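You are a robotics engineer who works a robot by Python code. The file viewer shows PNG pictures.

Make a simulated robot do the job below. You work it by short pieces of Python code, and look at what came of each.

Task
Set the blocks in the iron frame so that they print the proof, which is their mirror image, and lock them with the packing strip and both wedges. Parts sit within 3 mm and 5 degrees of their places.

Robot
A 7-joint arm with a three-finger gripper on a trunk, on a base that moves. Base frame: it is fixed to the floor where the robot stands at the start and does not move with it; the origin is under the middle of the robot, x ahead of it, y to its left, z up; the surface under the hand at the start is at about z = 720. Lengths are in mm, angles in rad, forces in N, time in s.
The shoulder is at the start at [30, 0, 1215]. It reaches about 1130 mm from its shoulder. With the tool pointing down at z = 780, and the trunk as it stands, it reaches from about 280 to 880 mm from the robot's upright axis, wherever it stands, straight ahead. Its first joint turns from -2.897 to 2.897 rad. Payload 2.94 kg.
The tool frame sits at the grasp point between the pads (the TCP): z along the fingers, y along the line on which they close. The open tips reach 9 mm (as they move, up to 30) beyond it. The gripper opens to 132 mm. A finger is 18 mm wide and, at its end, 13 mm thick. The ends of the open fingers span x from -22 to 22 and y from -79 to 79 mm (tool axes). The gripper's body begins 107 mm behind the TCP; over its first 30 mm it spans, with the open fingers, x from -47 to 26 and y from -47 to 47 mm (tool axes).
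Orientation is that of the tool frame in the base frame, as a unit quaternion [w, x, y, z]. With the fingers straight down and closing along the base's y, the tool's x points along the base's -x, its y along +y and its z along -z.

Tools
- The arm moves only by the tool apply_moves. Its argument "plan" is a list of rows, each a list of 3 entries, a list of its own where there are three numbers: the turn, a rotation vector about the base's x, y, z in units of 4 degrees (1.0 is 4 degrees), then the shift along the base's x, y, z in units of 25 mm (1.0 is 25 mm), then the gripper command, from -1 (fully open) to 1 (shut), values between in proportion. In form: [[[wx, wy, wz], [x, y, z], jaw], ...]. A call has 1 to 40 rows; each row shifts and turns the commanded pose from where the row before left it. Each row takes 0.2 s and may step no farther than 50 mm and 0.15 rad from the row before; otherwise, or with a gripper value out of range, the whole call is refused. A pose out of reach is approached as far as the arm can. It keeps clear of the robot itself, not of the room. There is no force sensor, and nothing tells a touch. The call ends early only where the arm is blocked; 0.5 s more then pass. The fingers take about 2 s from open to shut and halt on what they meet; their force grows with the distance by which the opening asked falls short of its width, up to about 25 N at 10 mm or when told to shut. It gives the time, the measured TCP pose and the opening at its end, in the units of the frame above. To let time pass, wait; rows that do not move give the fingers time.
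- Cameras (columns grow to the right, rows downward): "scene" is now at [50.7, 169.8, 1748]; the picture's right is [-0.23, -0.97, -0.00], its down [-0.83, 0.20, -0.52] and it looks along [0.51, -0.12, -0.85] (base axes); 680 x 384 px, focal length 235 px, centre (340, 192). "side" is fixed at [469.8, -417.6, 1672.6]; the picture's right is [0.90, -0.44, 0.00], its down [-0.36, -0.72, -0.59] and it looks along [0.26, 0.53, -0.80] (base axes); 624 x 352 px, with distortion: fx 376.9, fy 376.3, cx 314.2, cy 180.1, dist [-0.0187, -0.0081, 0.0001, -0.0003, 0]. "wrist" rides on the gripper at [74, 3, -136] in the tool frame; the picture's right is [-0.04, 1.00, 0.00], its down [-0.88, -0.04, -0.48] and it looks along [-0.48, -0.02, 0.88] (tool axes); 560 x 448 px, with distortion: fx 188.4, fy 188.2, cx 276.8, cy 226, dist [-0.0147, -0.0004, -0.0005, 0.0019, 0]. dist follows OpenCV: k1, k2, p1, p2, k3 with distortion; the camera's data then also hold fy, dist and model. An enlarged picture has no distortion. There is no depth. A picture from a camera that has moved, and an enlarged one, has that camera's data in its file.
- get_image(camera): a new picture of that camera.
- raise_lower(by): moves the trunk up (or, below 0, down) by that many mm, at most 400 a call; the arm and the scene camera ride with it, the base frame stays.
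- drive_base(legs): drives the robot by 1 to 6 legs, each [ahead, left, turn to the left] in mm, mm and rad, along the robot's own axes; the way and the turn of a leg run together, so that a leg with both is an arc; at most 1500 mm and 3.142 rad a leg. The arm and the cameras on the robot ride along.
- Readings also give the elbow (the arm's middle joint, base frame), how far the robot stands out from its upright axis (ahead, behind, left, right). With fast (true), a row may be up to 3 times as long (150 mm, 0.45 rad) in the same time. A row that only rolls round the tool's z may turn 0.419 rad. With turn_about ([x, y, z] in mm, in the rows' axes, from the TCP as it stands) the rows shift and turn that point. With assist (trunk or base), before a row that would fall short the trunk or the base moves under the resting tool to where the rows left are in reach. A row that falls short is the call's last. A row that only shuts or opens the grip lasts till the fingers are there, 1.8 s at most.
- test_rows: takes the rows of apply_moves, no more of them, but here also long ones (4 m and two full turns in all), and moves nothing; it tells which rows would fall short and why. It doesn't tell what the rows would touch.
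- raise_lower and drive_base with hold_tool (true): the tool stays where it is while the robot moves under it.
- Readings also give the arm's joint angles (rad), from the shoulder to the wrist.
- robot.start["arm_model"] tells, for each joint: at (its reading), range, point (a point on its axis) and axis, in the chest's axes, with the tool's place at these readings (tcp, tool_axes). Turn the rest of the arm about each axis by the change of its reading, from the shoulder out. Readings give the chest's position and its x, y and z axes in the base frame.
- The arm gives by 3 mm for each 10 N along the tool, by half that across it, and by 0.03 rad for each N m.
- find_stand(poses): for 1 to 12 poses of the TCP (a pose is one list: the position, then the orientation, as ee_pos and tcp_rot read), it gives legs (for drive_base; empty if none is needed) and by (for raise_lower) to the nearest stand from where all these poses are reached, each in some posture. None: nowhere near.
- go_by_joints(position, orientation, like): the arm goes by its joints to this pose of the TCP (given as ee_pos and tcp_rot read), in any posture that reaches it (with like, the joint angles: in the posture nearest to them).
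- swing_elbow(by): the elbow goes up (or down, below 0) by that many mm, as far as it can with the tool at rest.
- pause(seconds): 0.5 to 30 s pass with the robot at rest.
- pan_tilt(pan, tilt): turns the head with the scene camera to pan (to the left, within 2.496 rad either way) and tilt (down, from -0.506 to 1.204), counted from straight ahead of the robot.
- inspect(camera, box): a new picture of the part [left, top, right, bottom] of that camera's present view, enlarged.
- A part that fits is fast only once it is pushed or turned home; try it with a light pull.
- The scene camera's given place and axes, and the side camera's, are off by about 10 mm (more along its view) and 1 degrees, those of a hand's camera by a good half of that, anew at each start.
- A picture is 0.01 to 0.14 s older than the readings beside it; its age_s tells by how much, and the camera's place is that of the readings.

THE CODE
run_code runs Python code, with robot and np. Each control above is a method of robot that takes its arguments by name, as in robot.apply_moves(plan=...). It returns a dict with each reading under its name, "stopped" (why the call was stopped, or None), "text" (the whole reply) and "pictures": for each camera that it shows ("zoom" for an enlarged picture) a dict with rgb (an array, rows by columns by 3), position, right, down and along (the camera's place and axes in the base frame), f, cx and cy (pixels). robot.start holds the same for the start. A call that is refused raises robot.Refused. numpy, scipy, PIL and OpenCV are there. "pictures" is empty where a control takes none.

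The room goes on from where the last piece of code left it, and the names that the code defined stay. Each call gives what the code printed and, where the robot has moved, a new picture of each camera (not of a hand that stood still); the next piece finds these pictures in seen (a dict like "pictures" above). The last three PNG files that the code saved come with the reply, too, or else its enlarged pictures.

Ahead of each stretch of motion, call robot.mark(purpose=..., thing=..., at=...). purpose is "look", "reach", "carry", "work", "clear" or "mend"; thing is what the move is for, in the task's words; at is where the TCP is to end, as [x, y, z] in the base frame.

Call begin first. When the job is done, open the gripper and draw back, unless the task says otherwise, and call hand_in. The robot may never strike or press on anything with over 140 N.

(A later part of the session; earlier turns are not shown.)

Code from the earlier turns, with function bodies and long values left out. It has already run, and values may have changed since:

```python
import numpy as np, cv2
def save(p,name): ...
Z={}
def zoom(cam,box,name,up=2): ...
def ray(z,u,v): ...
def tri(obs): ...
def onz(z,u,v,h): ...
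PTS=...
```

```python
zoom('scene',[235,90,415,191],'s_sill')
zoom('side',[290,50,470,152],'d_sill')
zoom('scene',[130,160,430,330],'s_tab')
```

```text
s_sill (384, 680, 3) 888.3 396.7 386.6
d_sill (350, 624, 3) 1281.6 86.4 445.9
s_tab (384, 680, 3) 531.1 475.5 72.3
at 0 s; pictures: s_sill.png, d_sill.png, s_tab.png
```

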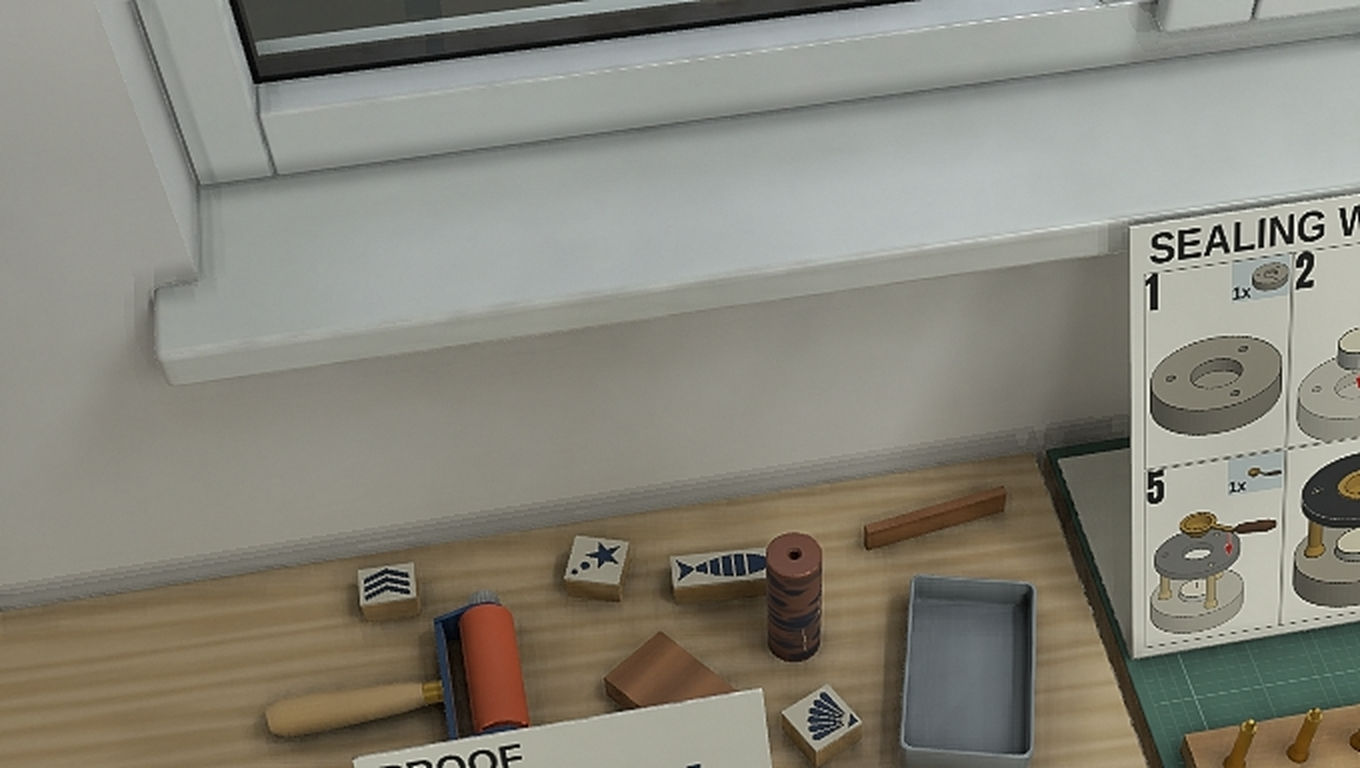

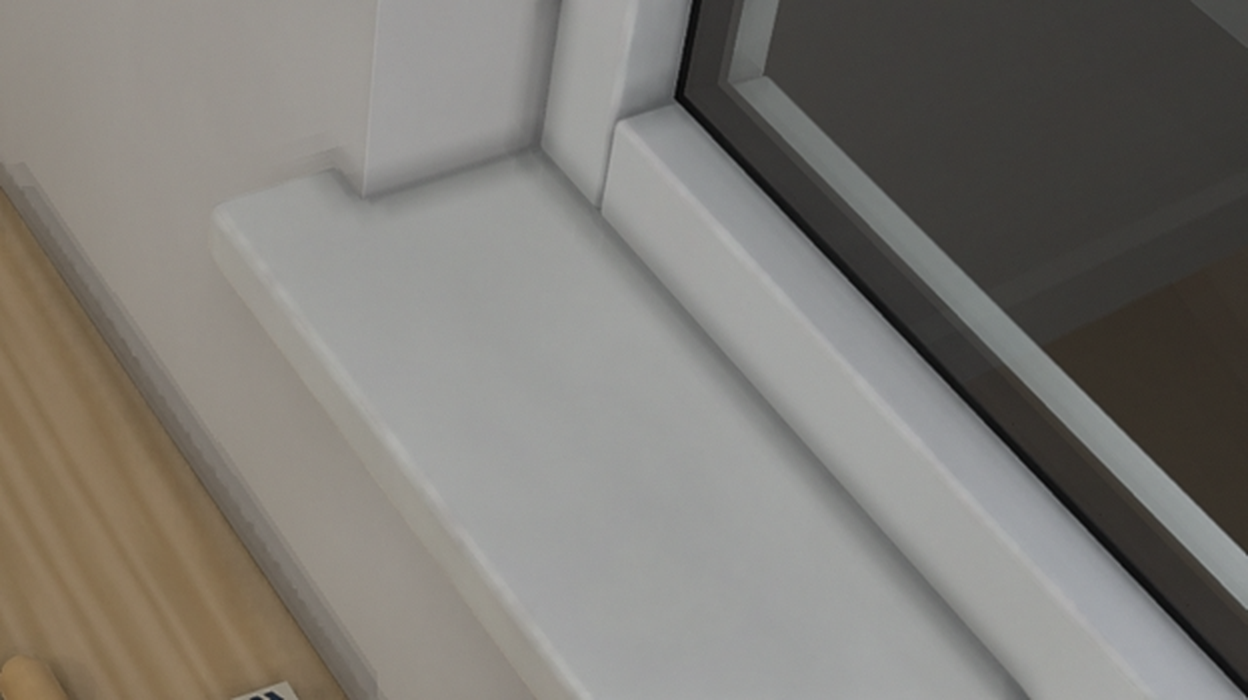

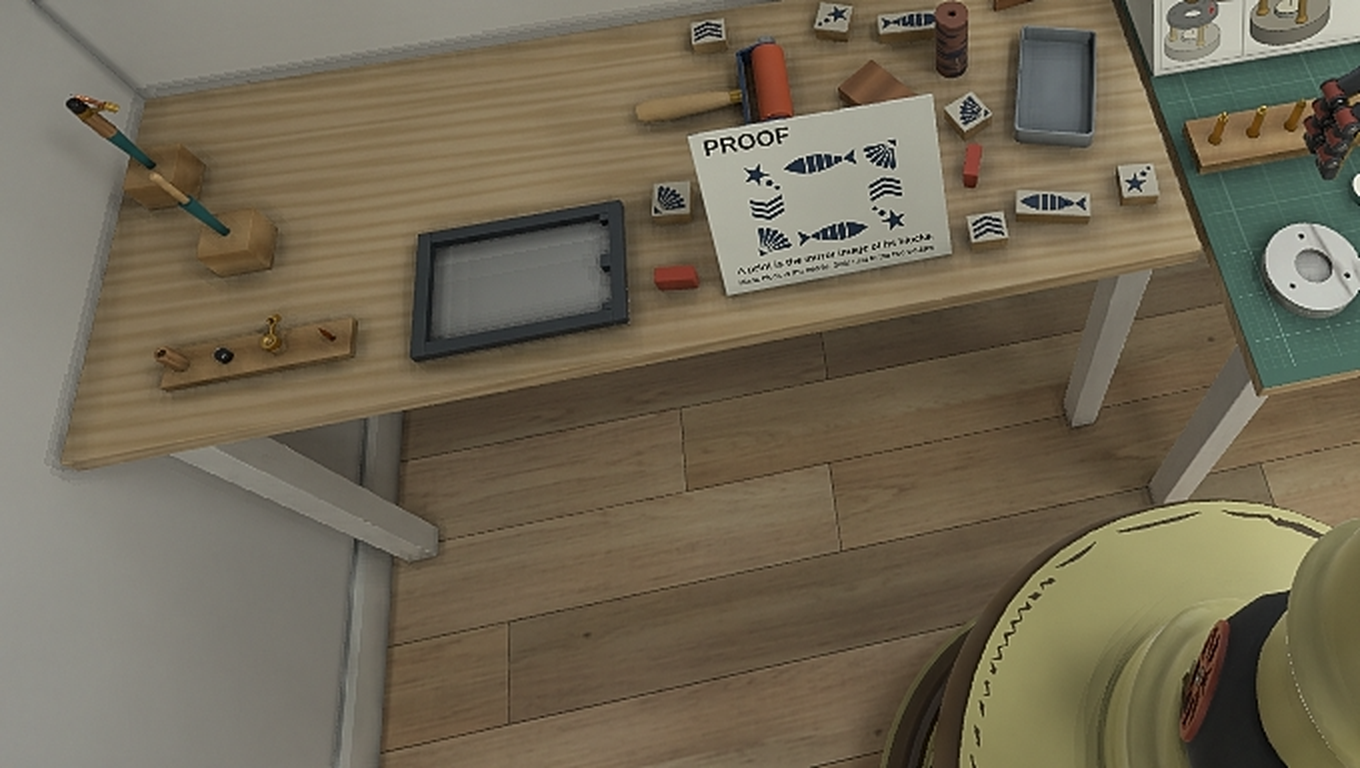

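```python
from scipy.optimize import least_squares
from scipy.spatial.transform import Rotation as Rot
PTS['shR_1']=[('s_right',473,36),('d_front',945,81)]
PTS['shR_2']=[('s_right',545,115),('d_front',843,194)]
PTS['shR_3']=[('s_right',449,177),('d_front',718,102)]
PTS['shR_4']=[('s_right',376,97),('d_mid',426,531)]
del PTS['shR_3b']
PTS['shR_2b']=[('s_right',542,147),('d_front',842,232)]
PTS['stF_3'].append(('w0_a',293,298));PTS['stF_4'].append(('w0_a',388,308));PTS['stF_2'].append(('w0_a',271,387))
PTS['stF_d1']=[('s_right',1100,308),('d_near',658,508),('w0_a',289,374)]
PTS['stF_d2']=[('s_right',1082,327),('d_near',620,487),('w0_a',308,362)]
PTS['chF_3'].append(('w0_a',736,248));PTS['chF_4'].append(('w0_a',836,250))
PTS['cardTR'].append(('w0_b',594,685));PTS['cardBR'].append(('w0_b',304,191))
PTS['cardBL']=[('s_frame',1213,457),('w0_b',931,172)]
PTS['chB_4'].append(('w0_b',568,772));PTS['chB_1'].append(('w0_b',541,813))
PTS['str_1'].append(('w0_a',434,802))
PTS['str_2']=[('s_sill',1003,486),('d_strip',882,509),('w0_a',229,824)]
PTS['sill']=[('s_sill',160,358),('d_sill',216,211)]
PTS['sillwall']=[('s_sill',197,278),('d_sill',365,197)]
PTS['win']=[('s_sill',201,184),('d_sill',540,147)]
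PTS['glass']=[('s_sill',256,83),('d_sill',677,98)]
def camof(n): return {'s':0,'d':1,'w':2}[n[0]]
def corr(z,c):
    R=Rot.from_rotvec(c[3:6]).as_matrix()
    q=dict(z);q['position']=np.array(z['position'])+c[:3]
    for k in('right','down','along'): q[k]=R@np.array(z[k])
    return q
def proj(z,p):
    d=np.asarray(p)-z['position'];w=d@z['along']
    return np.stack([z['cx']+z['f']*(d@z['right'])/w,z['cy']+z['f']*(d@z['down'])/w],-1)
keys=list(PTS);P0=np.array([tri(PTS[k])[0] for k in keys])
tops=[k for k in keys if k[:2] in('ch','st','fi','sh') and k[:3]!='str' and k[-1]!='b']
bots=[k for k in keys if k[-1]=='b']
def res(x):
    C=x[:18].reshape(3,6);ht,hb=x[18:20];P=x[20:].reshape(-1,3);r=[]
    for k,p in zip(keys,P):
        for n,u,v in PTS[k]:
            z=corr(Z[n],C[camof(n)]);r+=list((proj(z,p)-[u/2,v/2])/0.8)
        if k in tops:r.append((p[2]-ht)/0.2)
        if k in bots:r.append((p[2]-hb)/0.5)
    for c,s in zip(C,[1,1,.55]): r+=list(c[:3]/(7*s))+list(c[3:]/(0.012*s))
    r.append((hb-720)/3)
    return np.array(r)
x0=np.r_[np.zeros(18),742,720,P0.ravel()]
s=least_squares(res,x0,loss='soft_l1',x_scale='jac')
C0=s.x[:18].reshape(3,6);print(C0.round(4),s.x[18:20],s.cost)
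M0=dict(zip(keys,s.x[20:].reshape(-1,3)))
for k in keys:
    print(k,M0[k].round(1),[np.round(np.linalg.norm(proj(corr(Z[n],C0[camof(n)]),M0[k])-[u/2,v/2]),1) for n,u,v in PTS[k]])
```

```text
[[-2.0434e+00 -2.3464e+00  2.6033e+00 -4.5000e-03  0.0000e+00  1.2200e-02]
 [ 5.4847e+00 -7.2270e-01 -1.5000e-03  5.6000e-03 -0.0000e+00 -3.6000e-03]
 [-7.2510e-01  9.1500e-01 -2.3455e+00 -1.0000e-04 -1.7000e-03 -3.9000e-03]] [741.39959383 720.79478174] 19.001529687701137
fr_NL [528.5 604.  741.7] [np.float64(0.4), np.float64(0.5)]
fr_FL [668.  601.7 740.3] [np.float64(0.0), np.float64(0.0)]
fr_NR [523.8 393.6 739.2] [np.float64(0.8), np.float64(0.8)]
in_NL [541.5 590.1 741.7] [np.float64(0.3), np.float64(0.3)]
in_FL [654.2 588.1 740.2] [np.float64(0.2), np.float64(0.2)]
in_NR [537.5 407.  740.2] [np.float64(0.3), np.float64(0.3)]
chB_1 [887.4 293.  741.4] [np.float64(0.2), np.float64(0.8), np.float64(1.2)]
chB_2 [885.6 253.6 741.4] [np.float64(0.3), np.float64(0.3)]
chB_3 [854.1 254.4 741.4] [np.float64(0.8), np.float64(0.6)]
chB_4 [856.1 294.  741.4] [np.float64(0.4), np.float64(0.2), np.float64(0.7)]
stB_1 [884.9 135.7 741.4] [np.float64(0.3), np.float64(0.2)]
stB_2 [871.   99.2 741.4] [np.float64(0.3), np.float64(0.2)]
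stB_3 [834.2 112.9 741.4] [np.float64(1.0), np.float64(0.6)]
stB_4 [848.2 150.2 741.4] [np.float64(0.2), np.float64(0.1)]
fiB_1 [850.7  72.4 741.4] [np.float64(0.4), np.float64(0.3)]
fiB_4 [823.4  75.2 741.4] [np.float64(1.0), np.float64(0.4)]
bl_1 [788.2  91.4 740.3] [np.float64(0.1), np.float64(0.1)]
bl_2 [757.3 136.7 740.3] [np.float64(0.4), np.float64(0.3)]
shR_1 [717.9 -12.4 741.4] [np.float64(0.5), np.float64(0.3)]
shR_2 [682.5 -27.9 741.4] [np.float64(0.2), np.float64(0.2)]
shR_3 [666.3   7.3 741.4] [np.float64(0.4), np.float64(0.3)]
shR_4 [702.2  23.4 741.4] [np.float64(1.2), np.float64(0.5)]
chF_1 [561.   30.  741.4] [np.float64(0.2), np.float64(0.2)]
chF_2 [558.6  -9.5 741.4] [np.float64(0.2), np.float64(0.2)]
chF_3 [527.4  -7.4 741.4] [np.float64(0.4), np.float64(0.1), np.float64(0.3)]
chF_4 [529.9  32.1 741.4] [np.float64(0.1), np.float64(0.2), np.float64(0.2)]
fiF_1 [580.2 -30.5 741.4] [np.float64(0.1), np.float64(0.1)]
fiF_2 [ 559.4 -107.2  741.4] [np.float64(0.0), np.float64(0.0)]
fiF_3 [533.4 -99.7 741.4] [np.float64(0.3), np.float64(0.2)]
fiF_4 [554.  -23.  741.4] [np.float64(0.4), np.float64(0.3)]
stF_1 [ 586.2 -146.6  741.4] [np.float64(0.4), np.float64(0.3)]
stF_2 [ 580.5 -185.6  741.4] [np.float64(0.5), np.float64(0.1), np.float64(1.4)]
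stF_3 [ 541.7 -180.1  741.4] [np.float64(0.4), np.float64(0.1), np.float64(1.3)]
stF_4 [ 547.3 -141.1  741.4] [np.float64(1.0), np.float64(0.4), np.float64(0.4)]
wR_1 [645.8   9.2 747.5] [np.float64(0.1), np.float64(0.1)]
wR_2 [640.1  -5.7 749.5] [np.float64(0.1), np.float64(0.0)]
wR_3 [603.4   8.1 750.3] [np.float64(0.3), np.float64(0.2)]
wR_4 [608.8  22.8 749.1] [np.float64(0.3), np.float64(0.2)]
str_1 [849.3 -71.1 740.1] [np.float64(0.1), np.float64(0.1), np.float64(0.0)]
str_4 [842.4 -71.8 739.7] [np.float64(0.3), np.float64(0.2)]
str_4b [841.6 -72.5 720.8] [np.float64(0.3), np.float64(0.2)]
stF_3b [ 542.  -180.   720.9] [np.float64(1.0), np.float64(0.6)]
chF_3b [527.8  -6.8 720.7] [np.float64(0.3), np.float64(0.2)]
roll [774.3  -1.6 818.8] [np.float64(0.2), np.float64(0.2)]
cardTL [628.8 290.6 888.8] [np.float64(0.0), np.float64(0.0)]
cardTR [626.3  52.5 887.6] [np.float64(0.3), np.float64(0.3), np.float64(0.1)]
cardBR [529.9  53.8 725.2] [np.float64(0.5), np.float64(0.7), np.float64(0.3)]
shR_2b [682.6 -28.  720.8] [np.float64(1.5), np.float64(0.7)]
stF_d1 [ 575.4 -178.6  741.4] [np.float64(0.7), np.float64(0.2), np.float64(0.5)]
stF_d2 [ 570.1 -171.1  741.4] [np.float64(0.5), np.float64(0.3), np.float64(0.4)]
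cardBL [533.2 292.5 726.6] [np.float64(0.0), np.float64(0.0)]
str_2 [ 863.8 -180.6  739. ] [np.float64(0.3), np.float64(0.3), np.float64(0.7)]
sill [883.  364.9 971.9] [np.float64(0.0), np.float64(0.0)]
sillwall [940.3 338.6 977.5] [np.float64(0.0), np.float64(0.0)]
win [1021.9  331.1  980.6] [np.float64(0.3), np.float64(0.2)]
glass [1051.7  283.2 1026.7] [np.float64(0.3), np.float64(0.2)]
at 0 s; pictures: none, as the robot has not moved
```

```python
import time
for nm,pts in {'shL':[(968,86),(1089,76),(1088,182),(962,192)]}.items():
    print(nm,[onz(corr(Z['s_frame'],C0[0]),u/2,v/2,741.4).round(1) for u,v in pts])
print('wL',[onz(corr(Z['s_frame'],C0[0]),u/2,v/2,749.3).round(1) for u,v in [(973,366),(1101,358),(1104,399),(972,408)]])
robot.mark(purpose='reach',thing='star block',at=[574,19,989])
r=robot.drive_base(legs=[[140,330,0]])
print(r['text'])
```

```text
shL [array([674.5, 353.9, 741.4]), array([669.6, 315. , 741.4]), array([630.4, 319.1, 741.4]), array([635.6, 358.8, 741.4])]
wL [array([569.1, 358.7, 749.3]), array([563.2, 319.8, 749.3]), array([549.1, 320.3, 749.3]), array([554.9, 360.1, 749.3])]
time: 2.7
ee_pos: [575.3, 17.0, 990.1]
tcp_rot: [-0.002, -0.001, 1.0, 0.001]
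opening: 132.0
joint angles: [0.658, 0.206, 0.545, 1.759, 0.002, 0.63, -0.66]
elbow: [354.4, 184.5, 1570.0]
trunk travel left (down, up): [-279.0, 261.0]
robot x, y, heading: [141.1, 327.3, 0.002]
stands out: [502.0, 285.0, 272.0, 399.0]
chest position: [145.9, 324.3, 1214.3]
chest axes: [[1.0, 0.001, -0.0038], [-0.001, 1.0, 0.0011], [0.0038, -0.0011, 1.0]]
head pan, tilt: [-0.236, 1.018]
at 3 s; pictures: scene, wrist, side
```

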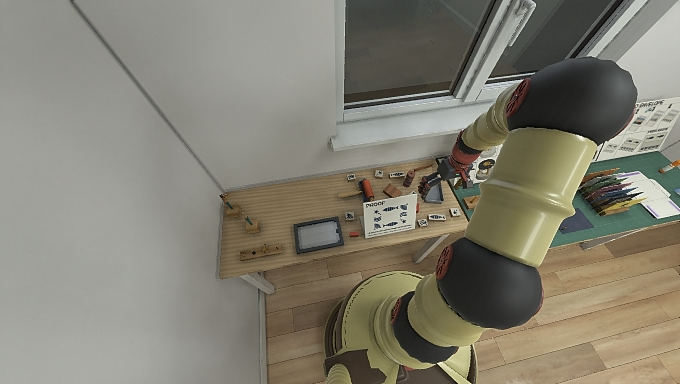

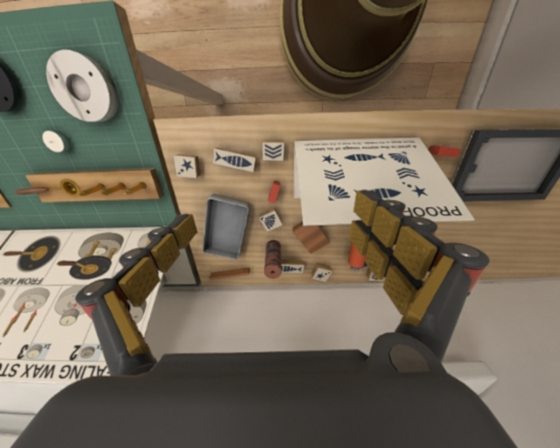

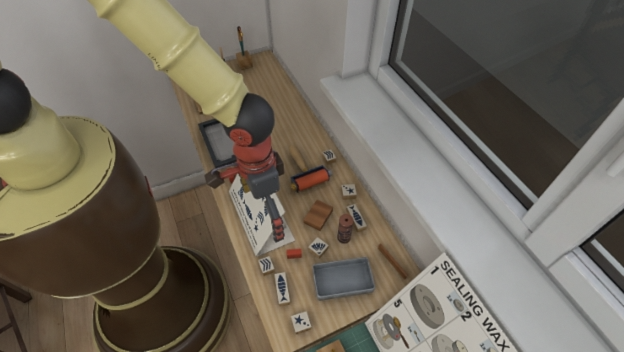

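```python
LAST=r
zoom('side',[190,85,310,250],'d_grip')
zoom('wrist',[165,125,290,225],'w1_a')
zoom('wrist',[240,195,345,290],'w1_b')
def quiet(cam,box,name):
    z=robot.inspect(camera=cam,box=box)['pictures']['zoom'];Z[name]=z;return z
quiet('wrist',[420,120,560,220],'w1_c');quiet('wrist',[195,215,290,290],'w1_d')
quiet('scene',[285,203,398,267],'s1_a');quiet('scene',[340,160,453,224],'s1_b');quiet('scene',[380,180,493,244],'s1_c')
```

```text
d_grip (350, 624, 3) 796.6 448.0 201.8
w1_a (445, 560, 3) 828.8 500.3 449.6
w1_b (445, 560, 3) 879.5 206.6 145.1
at 3 s; pictures: d_grip.png, w1_a.png, w1_b.png
```

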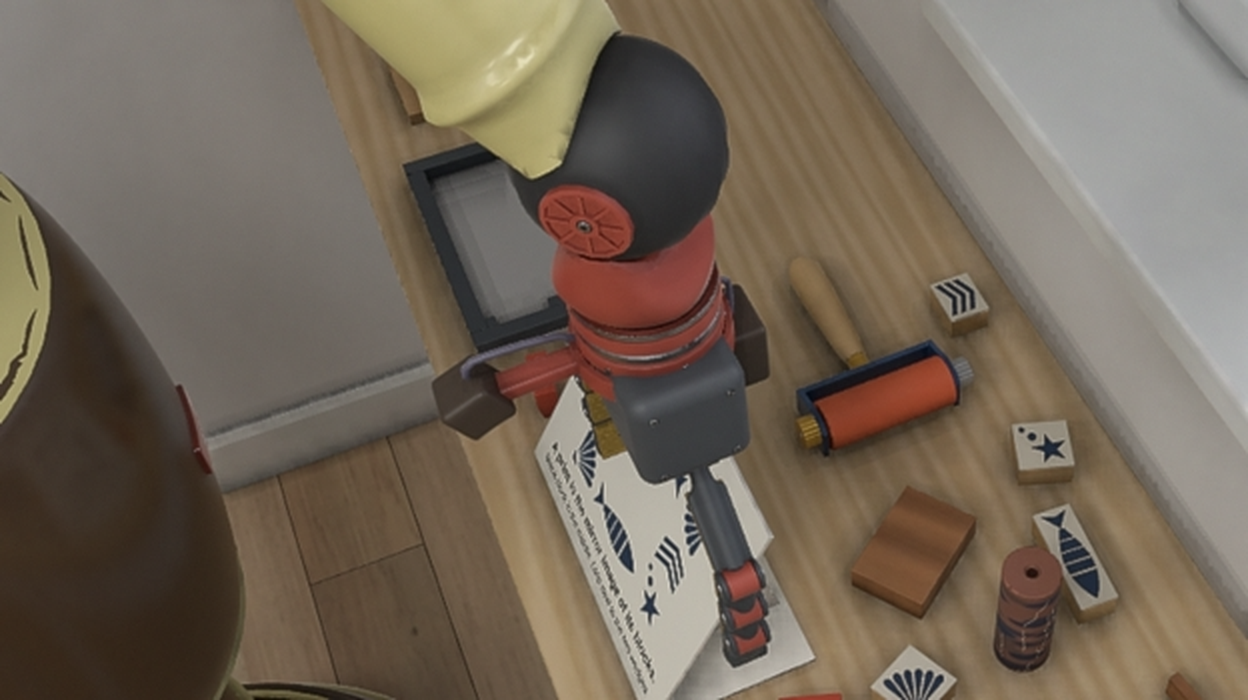

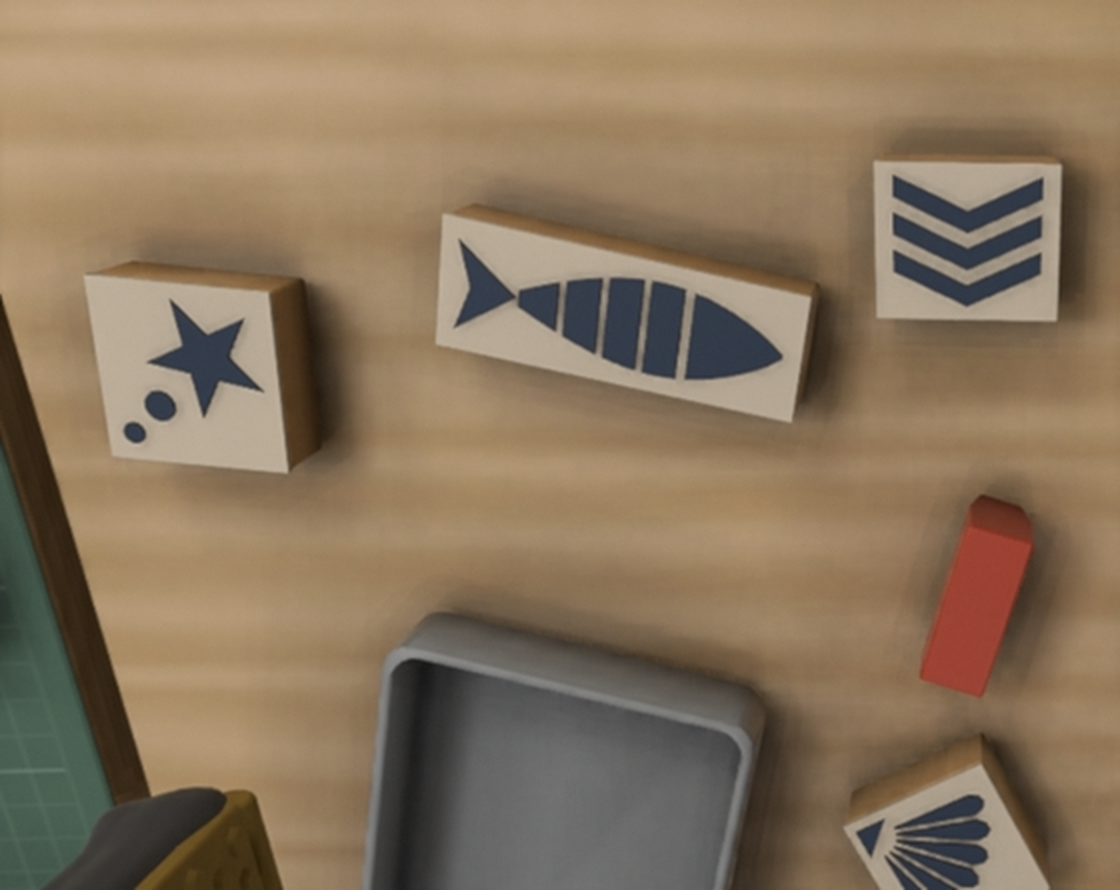

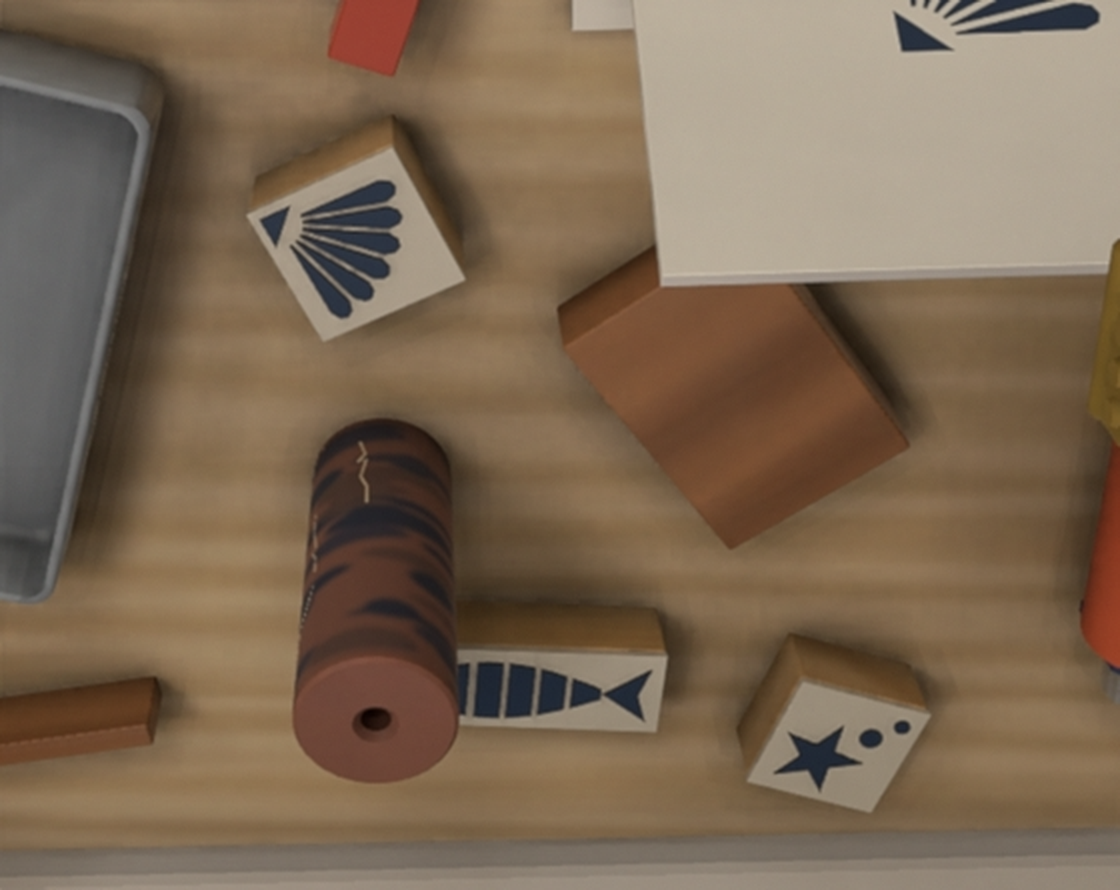

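```python
from scipy.ndimage import map_coordinates, gaussian_filter
def Rcam(z):
    R=np.stack([z['right'],z['down'],z['along']],1).astype(float)
    U,_,Vt=np.linalg.svd(R);return U@Vt
CAL={'s':np.zeros(6),'d':np.zeros(6),'w':np.zeros(6)}
def cam(n,cal=None,extra=None):
    z=Z[n];c=(cal or CAL)[n[0]];R=Rcam(z)
    p=np.array(z['position'],float)+R@c[:3];R=R@Rot.from_rotvec(c[3:]).as_matrix()
    if extra is not None:
        p=p+extra[:3];R=Rot.from_rotvec(extra[3:]).as_matrix()@R
    return p,R,z['f'],z['cx'],z['cy']
def pj(c,P):
    p,R,f,cx,cy=c;q=(np.asarray(P,float)-p)@R
    return np.stack([cx+f*q[...,0]/q[...,2],cy+f*q[...,1]/q[...,2]],-1)
def rayc(c,u,v):
    p,R,f,cx,cy=c;d=R@np.array([(u-cx)/f,(v-cy)/f,1.]);return p,d/np.linalg.norm(d)
def atz(n,u,v,h,sc=2):
    o,d=rayc(cam(n),u/sc,v/sc);return o+d*(h-o[2])/d[2]
for k,uv in {'stF_3':(85,275),'stF_4':(271,293),'stF_1':(289,472),'stF_2':(112,456),'stF_d1':(135,432),'stF_d2':(160,405),
 'fiF_3':(443,214),'fiF_4':(812,296),'fiF_1':(793,422),'fiF_2':(436,344),'chF_3':(874,162),'chF_4':(1061,165),'chF_1':(1057,321),'chF_2':(877,318),
 'stF_3b':(133,262),'wR_1':(983,696),'wR_2':(920,678),'wR_3':(968,529),'wR_4':(1032,544)}.items(): PTS[k].append(('w1_a',)+uv)
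for k,uv in {'shR_2':(247,215),'shR_3':(393,149),'shR_4':(465,280),'shR_1':(325,341),'bl_1':(732,548),'bl_2':(908,446),'fiB_4':(667,655),'fiB_1':(657,731),
 'stB_3':(803,682),'stB_4':(930,714),'stB_1':(871,812),'stB_2':(747,781),'roll':(375,723),'str_1':(153,742),'cardTR':(660,281)}.items(): PTS[k].append(('w1_b',)+uv)
def res(x):
    cal=dict(zip('sdw',x[:18].reshape(3,6)));ht,hb=x[18:20];P=x[20:].reshape(-1,3);r=[]
    cs={n:cam(n,cal) for n in used}
    for k,p in zip(keys,P):
        for n,u,v in PTS[k]: r+=list((pj(cs[n],p)-[u/2,v/2])/0.7)
        if k in tops:r.append((p[2]-ht)/0.1)
        if k in bots:r.append((p[2]-hb)/0.5)
    for c,s in zip(cal.values(),[1,1,.55]): r+=list(c[:3]/(7*s))+list(c[3:]/(0.012*s))
    r.append((hb-720)/5)
    return np.array(r)
used={n for k in keys for n,u,v in PTS[k]}
x0=np.r_[np.zeros(18),741,720,np.array([M0[k] for k in keys]).ravel()]
s=least_squares(res,x0,loss='soft_l1',x_scale='jac')
np.set_printoptions(suppress=True,linewidth=160)
CAL=dict(zip('sdw',s.x[:18].reshape(3,6)));print(CAL,s.x[18:20],s.cost)
M0=dict(zip(keys,s.x[20:].reshape(-1,3)))
for k in keys:
    print(k,M0[k].round(1),np.round([np.linalg.norm(pj(cam(n),M0[k])-[u/2,v/2]) for n,u,v in PTS[k]],1))
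```

```text
{'s': array([ 5.79358035, -4.50111441, -6.73880884,  0.00075488, -0.00734855, -0.00633991]), 'd': array([ 2.12173724,  0.68104735, -2.26630649,  0.01056474,  0.00740312,  0.00754823]), 'w': array([ 2.55227156, -1.57081809,  2.57062609, -0.00410632, -0.00249239,  0.01162481])} [741.94881103 720.53133166] 41.69372750217643
fr_NL [537.  610.8 741.2] [0.3 0.4]
fr_FL [677.4 607.8 740.4] [0. 0.]
fr_NR [530.7 397.9 739.3] [1.1 1.1]
in_NL [550.  596.6 741.3] [0.2 0.2]
in_FL [663.4 594.1 740.4] [0.2 0.2]
in_NR [544.6 411.5 740.3] [0.6 0.5]
chB_1 [896.1 295.3 742. ] [0.2 0.5 0.9]
chB_2 [893.9 255.7 742. ] [0.4 0.5]
chB_3 [862.1 256.7 742. ] [0.9 0.7]
chB_4 [864.5 296.5 741.9] [0.3 0.4 1. ]
stB_1 [892.2 137.2 741.9] [0.3 0.4 0.4]
stB_2 [877.8 100.4 742. ] [0.2 0.1 0.1]
stB_3 [841.  114.5 742. ] [1.5 0.4 0.5]
stB_4 [855.2 151.6 742. ] [0.3 0.2 0.2]
fiB_1 [857.2  73.6 741.9] [0.2 0.7 0.5]
fiB_4 [829.5  76.3 741.9] [0.9 0.7 0.3]
bl_1 [794.4  93.1 740.5] [0.5 0.2 0.7]
bl_2 [763.5 138.2 741. ] [0.4 0.4 0.3]
shR_1 [722.9 -11.3 741.9] [0.6 0.3 0.4]
shR_2 [687.  -26.9 742. ] [0.5 0.2 0.5]
shR_3 [671.3   8.8 741.9] [0.1 0.9 0.6]
shR_4 [707.5  24.7 741.9] [1.5 0.2 0.4]
chF_1 [565.5  31.8 742. ] [0.1 0.2 0.2]
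chF_2 [562.8  -7.7 741.9] [0.2 0.2 0.1]
chF_3 [531.5  -5.6 741.9] [0.2 0.  0.3 0. ]
chF_4 [534.2  33.9 742. ] [0.1 0.2 0.3 0.3]
fiF_1 [584.3 -28.9 741.9] [0.3 0.1 0.4]
fiF_2 [ 563.  -105.8  741.9] [0.2 0.3 0.3]
fiF_3 [536.8 -98.3 742. ] [0.5 0.4 0.4]
fiF_4 [557.8 -21.4 742. ] [0.6 0.3 0.8]
stF_1 [ 589.5 -145.5  741.9] [0.7 0.4 0.2]
stF_2 [ 583.5 -184.6  742. ] [0.7 0.2 0.9 0.4]
stF_3 [ 544.7 -178.8  741.9] [0.3 0.3 1.9 0.4]
stF_4 [ 550.6 -139.6  741.9] [0.7 1.  0.9 0.5]
wR_1 [650.4  10.6 748.1] [0.1 0.  0.1]
wR_2 [644.5  -4.2 749.8] [0.4 0.3 0.6]
wR_3 [608.    9.6 750.9] [0.7 0.3 0.9]
wR_4 [613.2  24.2 749.9] [0.2 0.6 0.5]
str_1 [854.8 -70.9 740.1] [0.2 0.1 0.2 0.2]
str_4 [847.9 -71.5 739.6] [0.4 0.3]
str_4b [847.2 -72.1 720.5] [0.2 0.1]
stF_3b [ 545.1 -178.3  720.4] [1.4 0.3 0.5]
chF_3b [532.   -4.8 720.6] [0.4 0.3]
roll [779.2  -1.  819.5] [0.8 0.1 0.3]
cardTL [634.5 292.3 891.2] [0.3 0.2]
cardTR [630.4  53.  889. ] [0.5 1.4 0.6 0.4]
cardBR [534.4  55.9 725.6] [0.3 0.4 0.4]
shR_2b [687.4 -26.6 720.6] [1.8 0.6]
stF_d1 [ 578.4 -177.6  742. ] [0.2 0.3 0.5 0.7]
stF_d2 [ 573.  -170.1  742. ] [0.1 0.5 0.3 1.1]
cardBL [539.6 296.  726.9] [0.5 0.7]
str_2 [ 868.9 -180.8  738.2] [0.4 0.2 0.8]
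sill [889.9 365.6 975.6] [0.2 0.2]
sillwall [947.4 339.  981.3] [0.3 0.2]
win [1029.4  331.2  984.5] [0.4 0.3]
glass [1058.7  282.6 1030.9] [0.1 0.1]
at 3 s; pictures: none, as the robot has not moved
```

```python
zoom('wrist',[110,200,215,310],'w1_fl')
zoom('wrist',[340,180,445,300],'w1_fr')
zoom('side',[235,165,320,250],'d1_f')
```

```text
w1_fl (445, 560, 3) 747.7 741.3 104.7
w1_fr (445, 560, 3) 690.9 -147.3 170.2
d1_f (350, 624, 3) 1548.9 462.8 62.1
at 3 s; pictures: w1_fl.png, w1_fr.png, d1_f.png
```

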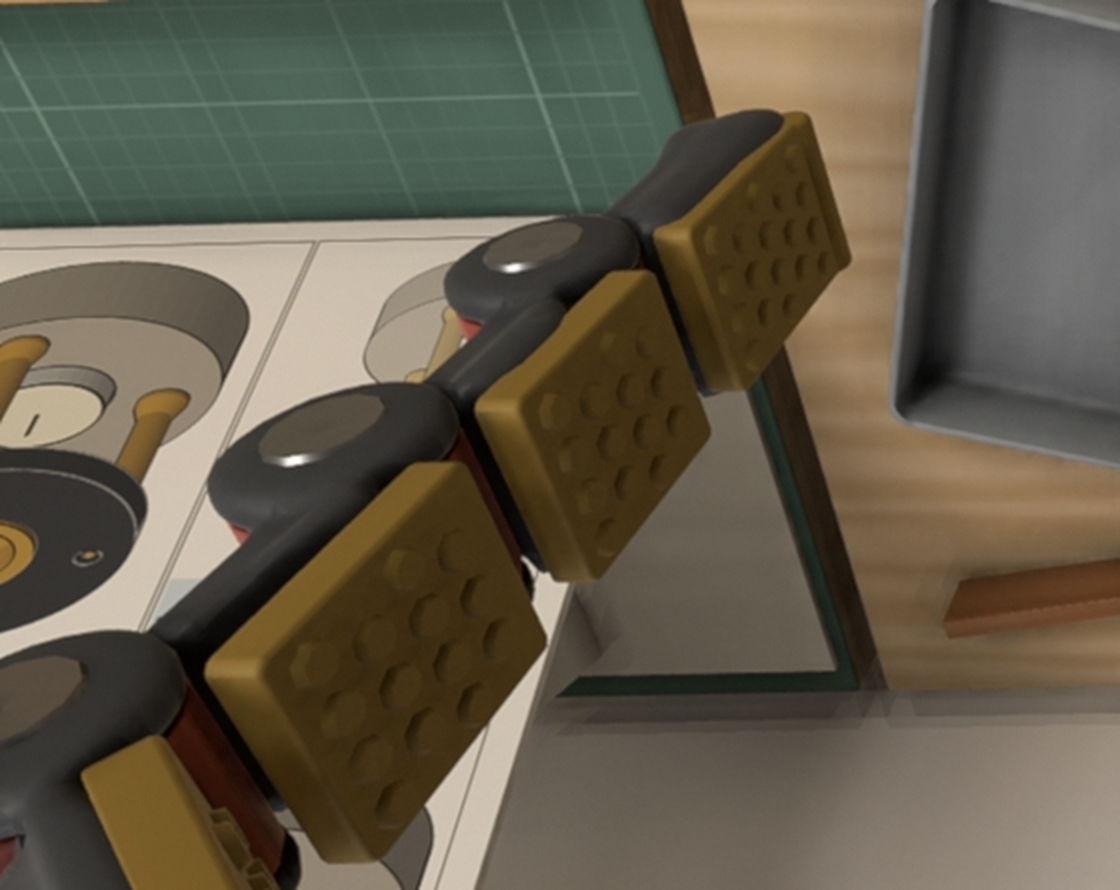

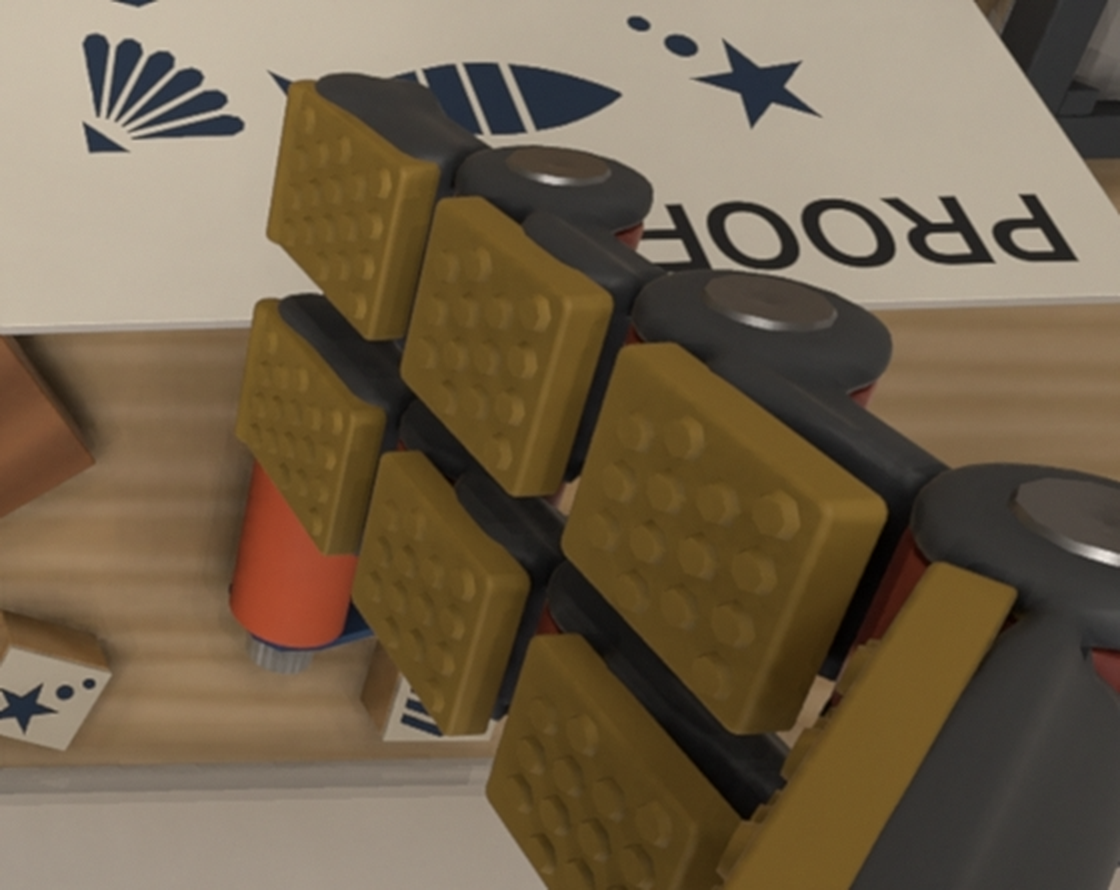

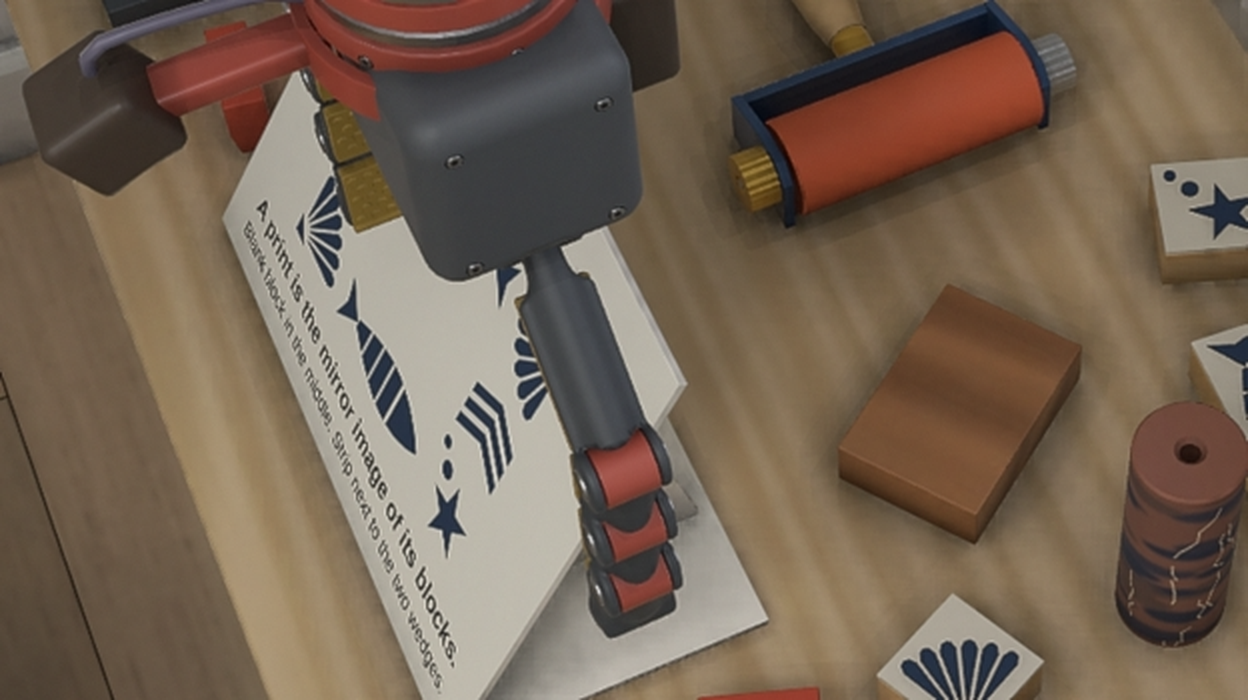

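```python
def q2R(q): return Rot.from_quat([q[1],q[2],q[3],q[0]]).as_matrix()
HE=[]
def add_he(r,z=None):
    z=z or r['pictures']['wrist'];R=q2R(r['tcp_rot'])
    HE.append((R.T@(np.array(z['position'])-np.array(r['ee_pos'])),R.T@Rcam(z)))
add_he(robot.start)
rr=robot.get_image(camera='wrist');print(rr.keys());print(rr['text'])
add_he(LAST,rr['pictures']['wrist'])
for p,R in HE: print(p.round(2),R.round(4))
HEp=np.mean([h[0] for h in HE],0);HER=Rot.from_matrix([h[1] for h in HE]).mean().as_matrix()
def camtool(n,cal=None):
    z=Z[n];c=(cal or CAL)['w']
    return HEp+HER@c[:3],HER@Rot.from_rotvec(c[3:]).as_matrix(),z['f'],z['cx'],z['cy']
def aty(n,u,v,y,sc=2,cal=None,ax=1):
    o,d=rayc(camtool(n,cal),u/sc,v/sc);return o+d*(y-o[ax])/d[ax]
for cal in ({'w':np.zeros(6)},CAL):
    print('---',camtool('w1_fl',cal)[0])
    for n,u,v,y in [('w1_fl',806,113,-66),('w1_fl',851,264,-66),('w1_fl',692,232,-66),('w1_fl',744,390,-66),('w1_fl',525,402,-66),('w1_fl',262,662,-66),('w1_fl',377,858,-66),('w1_fr',291,83,66),('w1_fr',267,238,66),('w1_fr',257,301,66),('w1_fr',236,434,66),('w1_fr',400,168,66),('w1_fr',368,338,66),('w1_fr',827,502,66),('w1_fr',738,732,66)]:
        print(n,u,v,aty(n,u,v,y,cal=cal).round(1))
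```

```text
dict_keys(['stopped', 'text', 'taken', 'pictures'])
taken
[  74.64    3.1  -135.7 ] [[-0.0442 -0.8772 -0.4781]
 [ 0.999  -0.0392 -0.0205]
 [-0.0007 -0.4785  0.8781]]
[  73.44    2.02 -136.4 ] [[-0.0432 -0.8777 -0.4773]
 [ 0.9991 -0.0375 -0.0216]
 [ 0.0011 -0.4778  0.8785]]
--- [  74.04299649    2.55972314 -136.05310428]
w1_fl 806 113 [ 15.6 -66.   -3.6]
w1_fl 851 264 [ -1.7 -66.   -3.3]
w1_fl 692 232 [ 15.7 -66.  -27.5]
w1_fl 744 390 [ -0.2 -66.  -27.7]
w1_fl 525 402 [ 16.1 -66.  -52. ]
w1_fl 262 662 [ 16.8 -66.  -76.8]
w1_fl 377 858 [  1.1 -66.  -76.8]
w1_fr 291 83 [22.5 66.  13.8]
w1_fr 267 238 [ 3.6 66.  13.4]
w1_fr 257 301 [-4.7 66.  13.3]
w1_fr 236 434 [-23.6  66.   13. ]
w1_fr 400 168 [ 23.1  66.  -13.6]
w1_fr 368 338 [  5.2  66.  -14.3]
w1_fr 827 502 [ 24.3  66.  -69.6]
w1_fr 738 732 [  6.7  66.  -70.1]
--- [  74.08174761    5.11556128 -133.04380738]
w1_fl 806 113 [ 13.9 -66.    3.8]
w1_fl 851 264 [ -3.8 -66.    3.7]
w1_fl 692 232 [ 14.2 -66.  -20.9]
w1_fl 744 390 [ -2.  -66.  -21.6]
w1_fl 525 402 [ 14.8 -66.  -46.3]
w1_fl 262 662 [ 15.7 -66.  -72. ]
w1_fl 377 858 [ -0.3 -66.  -72.3]
w1_fr 291 83 [23.2 66.  10.7]
w1_fr 267 238 [ 4.8 66.  10.7]
w1_fr 257 301 [-3.3 66.  10.8]
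w1_fr 236 434 [-21.9  66.   10.9]
w1_fr 400 168 [ 23.8  66.  -15.5]
w1_fr 368 338 [  6.4  66.  -15.9]
w1_fr 827 502 [ 25.1  66.  -69.3]
w1_fr 738 732 [  7.9  66.  -69.7]
at 3 s; pictures: none, as the robot has not moved
```

```python
FING=[('w1_fl',806,113,(9,-66,9)),('w1_fl',851,264,(-9,-66,9)),('w1_fr',291,83,(22,66,9)),('w1_fr',267,238,(4,66,9)),('w1_fr',257,301,(-4,66,9)),('w1_fr',236,434,(-22,66,9))]
res_old=res
def res2(x):
    cal=dict(zip('sdw',x[:18].reshape(3,6)));r=list(res_old(x[:-2]));dy,dz=x[-2:]
    for n,u,v,p in FING:
        P=np.array(p,float)+[0,np.sign(p[1])*dy,dz]
        r+=list((pj(camtool(n,cal),P)-[u/2,v/2])/2.0)
    r+=[dy/1.0,dz/0.7]
    return np.array(r)
s=least_squares(res2,np.r_[s.x,0,0],loss='soft_l1',x_scale='jac')
CAL=dict(zip('sdw',s.x[:18].reshape(3,6)));print(CAL,s.x[18:20],s.x[-2:],s.cost,res2(s.x)[-14:].round(1))
M0=dict(zip(keys,s.x[20:-2].reshape(-1,3)))
stF=np.mean([M0['stF_%d'%i] for i in (1,2,3,4)],0);print(stF)
R0=np.diag([-1.,1,-1])
def Rz(d): return Rot.from_euler('z',d,degrees=True).as_matrix()
def ori(yaw,tilt=0,tdir=0):
    # tilt: fingers point towards base direction tdir (deg) by tilt (deg)
    ax=np.array([np.sin(np.radians(tdir)),-np.cos(np.radians(tdir)),0])
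    return Rot.from_rotvec(ax*np.radians(tilt)).as_matrix()@Rz(yaw)@R0
CMD={'p':np.array(LAST['ee_pos'],float),'R':q2R(LAST['tcp_rot']),'o':132.}
def jaw(o): return float(np.clip(1-o/66.,-1,1))
def mkrows(wps,v=45.,w=0.14,blend=30.,vend=None,acc=0.34):
    # wps: list of (pos,R,opening); rounded corners, eased speed
    P=[CMD['p']]+[np.array(x[0],float) for x in wps];Rs=[CMD['R']]+[x[1] for x in wps];O=[CMD['o']]+[x[2] for x in wps]
    n=len(wps);N=200
    ts=np.linspace(0,n,n*N+1);ii=np.minimum(ts.astype(int),n-1);fr=ts-ii
    P=np.array(P);pp=P[ii]+(P[ii+1]-P[ii])*fr[:,None]
    for k in range(1,n):
        l0=np.linalg.norm(P[k]-P[k-1]);l1=np.linalg.norm(P[k+1]-P[k])
        if min(l0,l1)<1e-3: continue
        b=min(blend,l0*.5,l1*.5);a0=b/l0;a1=b/l1
        A=P[k]+(P[k-1]-P[k])*a0;B=P[k]+(P[k+1]-P[k])*a1
        m=(ts>k-a0)&(ts<k+a1);t=np.where(ts[m]<k,.5-.5*(k-ts[m])/a0,.5+.5*(ts[m]-k)/a1)[:,None]
        pp[m]=(1-t)**2*A+2*t*(1-t)*P[k]+t**2*B
    rv=[Rot.from_matrix(Rs[k+1]@Rs[k].T).as_rotvec() for k in range(n)]
    dth=np.array([np.linalg.norm(x) for x in rv])[ii[:-1]]/N
    ds=np.maximum(np.linalg.norm(np.diff(pp,axis=0),axis=1)/v,dth/w)+1e-9
    S=np.r_[0,np.cumsum(ds)];T=S[-1]
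    m=max(1,int(np.ceil(T)))
    while True:
        k=np.arange(m);sp=np.minimum(1,np.minimum((k+1)*acc,(m-k)*(vend or acc)))
        if sp.sum()>=T: break
        m+=1
    ss=np.cumsum(sp)/sp.sum()*T
    rows=[];p0=CMD['p'];Rp=CMD['R'];poses=[]
    for x in ss:
        t=np.interp(x,S,ts);i=min(int(t),n-1);f=t-i
        p=np.array([np.interp(t,ts,pp[:,j]) for j in range(3)]);R=Rot.from_rotvec(rv[i]*f).as_matrix()@Rs[i];o=O[i]+(O[i+1]-O[i])*f
        rows.append([(Rot.from_matrix(R@Rp.T).as_rotvec()/np.radians(4)).tolist(),((p-p0)/25).tolist(),jaw(o)]);p0=p;Rp=R;poses.append((p,R,o))
    return rows,poses
LOG=[]
def report(r):
    global LAST
    LAST=r;e=np.array(r['ee_pos'])-CMD['p'];er=Rot.from_matrix(q2R(r['tcp_rot'])@CMD['R'].T).as_rotvec()
    LOG.append((dict(CMD),r['ee_pos'],r['tcp_rot'],r['opening'],r['joint angles']))
    print('t',r['time'],'pos',r['ee_pos'],'err',e.round(1),'rot err deg',np.degrees(er).round(2),'open',r['opening'],'stopped',r['stopped'],'q',r['joint angles'])
def go(wps,extra=0,test=True,**kw):
    rows,poses=mkrows(wps,**kw)
    rows+=[[[0,0,0],[0,0,0],rows[-1][2]]]*extra
    assert len(rows)<=40,len(rows)
    if test:
        t=robot.test_rows(plan=rows)['text']
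        if test=='only': print(len(rows),t);return poses
        if 'short' in t and 'no row' not in t.lower() and 'none' not in t.lower(): print('TEST:',t);raise Exception('short')
    r=robot.apply_moves(plan=rows)
    CMD['p'],CMD['R'],CMD['o']=poses[-1]
    report(r);return r
def grip(o,n=1):
    r=robot.apply_moves(plan=[[[0,0,0],[0,0,0],jaw(o)]]*n);CMD['o']=o;report(r);return r
_=go([([stF[0],stF[1],805],ori(-8.5),60)],test='only')
```

```text
{'s': array([ 3.80006439, -5.19056425, -4.6854032 ,  0.00119018, -0.00758652, -0.00652963]), 'd': array([ 3.17015873, -0.8143161 ,  0.17607676,  0.01056469,  0.00786572,  0.00709929]), 'w': array([ 4.44107593, -0.12974095,  4.79263132, -0.00468446, -0.0026386 ,  0.01134335])} [740.74846556 719.33892425] [ 0.42590934 -0.0429538 ] 43.536638732240775 [ 0.1  1.4  0.1  0.8 -0.1 -0.5 -0.1 -0.4 -0.  -0.3  0.1 -0.4  0.4 -0.1]
[ 569.71358184 -160.43116653  740.73955526]
8 every row is in reach
at 3 s; pictures: scene, wrist, side
```

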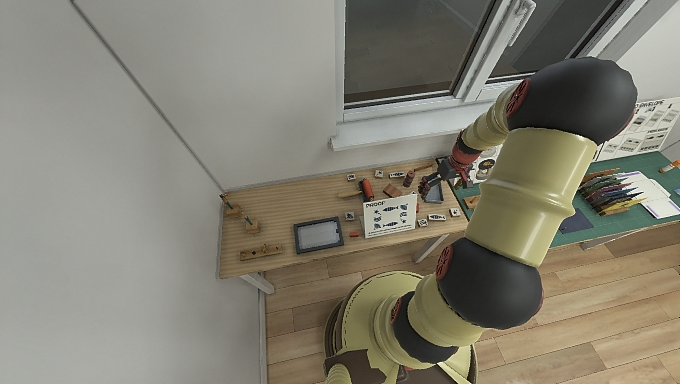

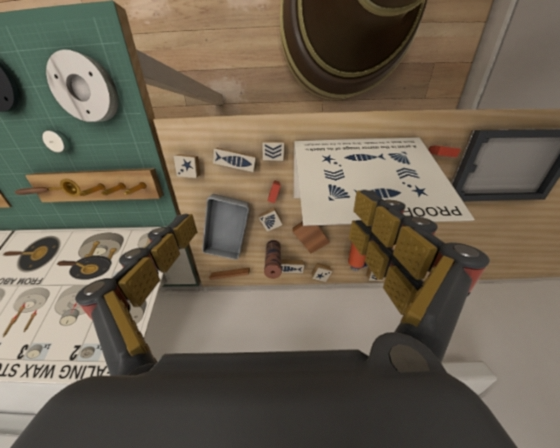

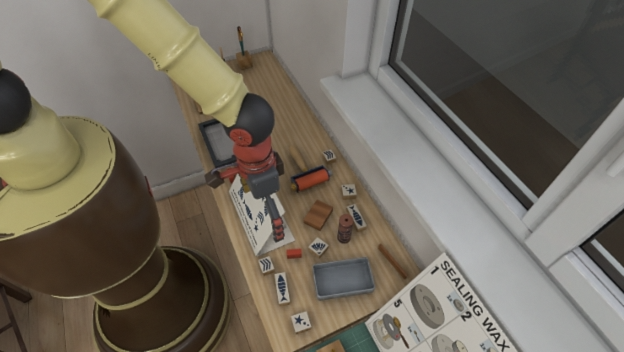

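```python
def go(wps,extra=0,test=True,**kw):
    rows,poses=mkrows(wps,**kw)
    rows+=[[[0,0,0],[0,0,0],rows[-1][2]]]*extra
    assert len(rows)<=40,len(rows)
    if test:
        t=robot.test_rows(plan=rows)['text']
        if test=='only': print(len(rows),t);return poses
        if 'every row is in reach' not in t: print('TEST:',t);raise Exception('short')
    r=robot.apply_moves(plan=rows)
    CMD['p'],CMD['R'],CMD['o']=poses[-1]
    report(r);return r
robot.mark(purpose='reach',thing='star block',at=[570,-160,762])
r=go([([stF[0],stF[1],795],ori(-8.5),56)])
print(r['pictures'].keys())
zoom('wrist',[215,165,340,265],'w2_a')
```

```text
t 5.6 pos [569.9, -161.1, 795.9] err [ 0.2 -0.7  0.9] rot err deg [-0.01 -0.11 -0.1 ] open 55.5 stopped None q [0.888, 0.742, 0.548, 1.312, 0.005, 0.531, -0.744]
dict_keys([])
w2_a (445, 560, 3) 835.3 277.4 271.5
at 6 s; pictures: scene, wrist, side, w2_a.png
```

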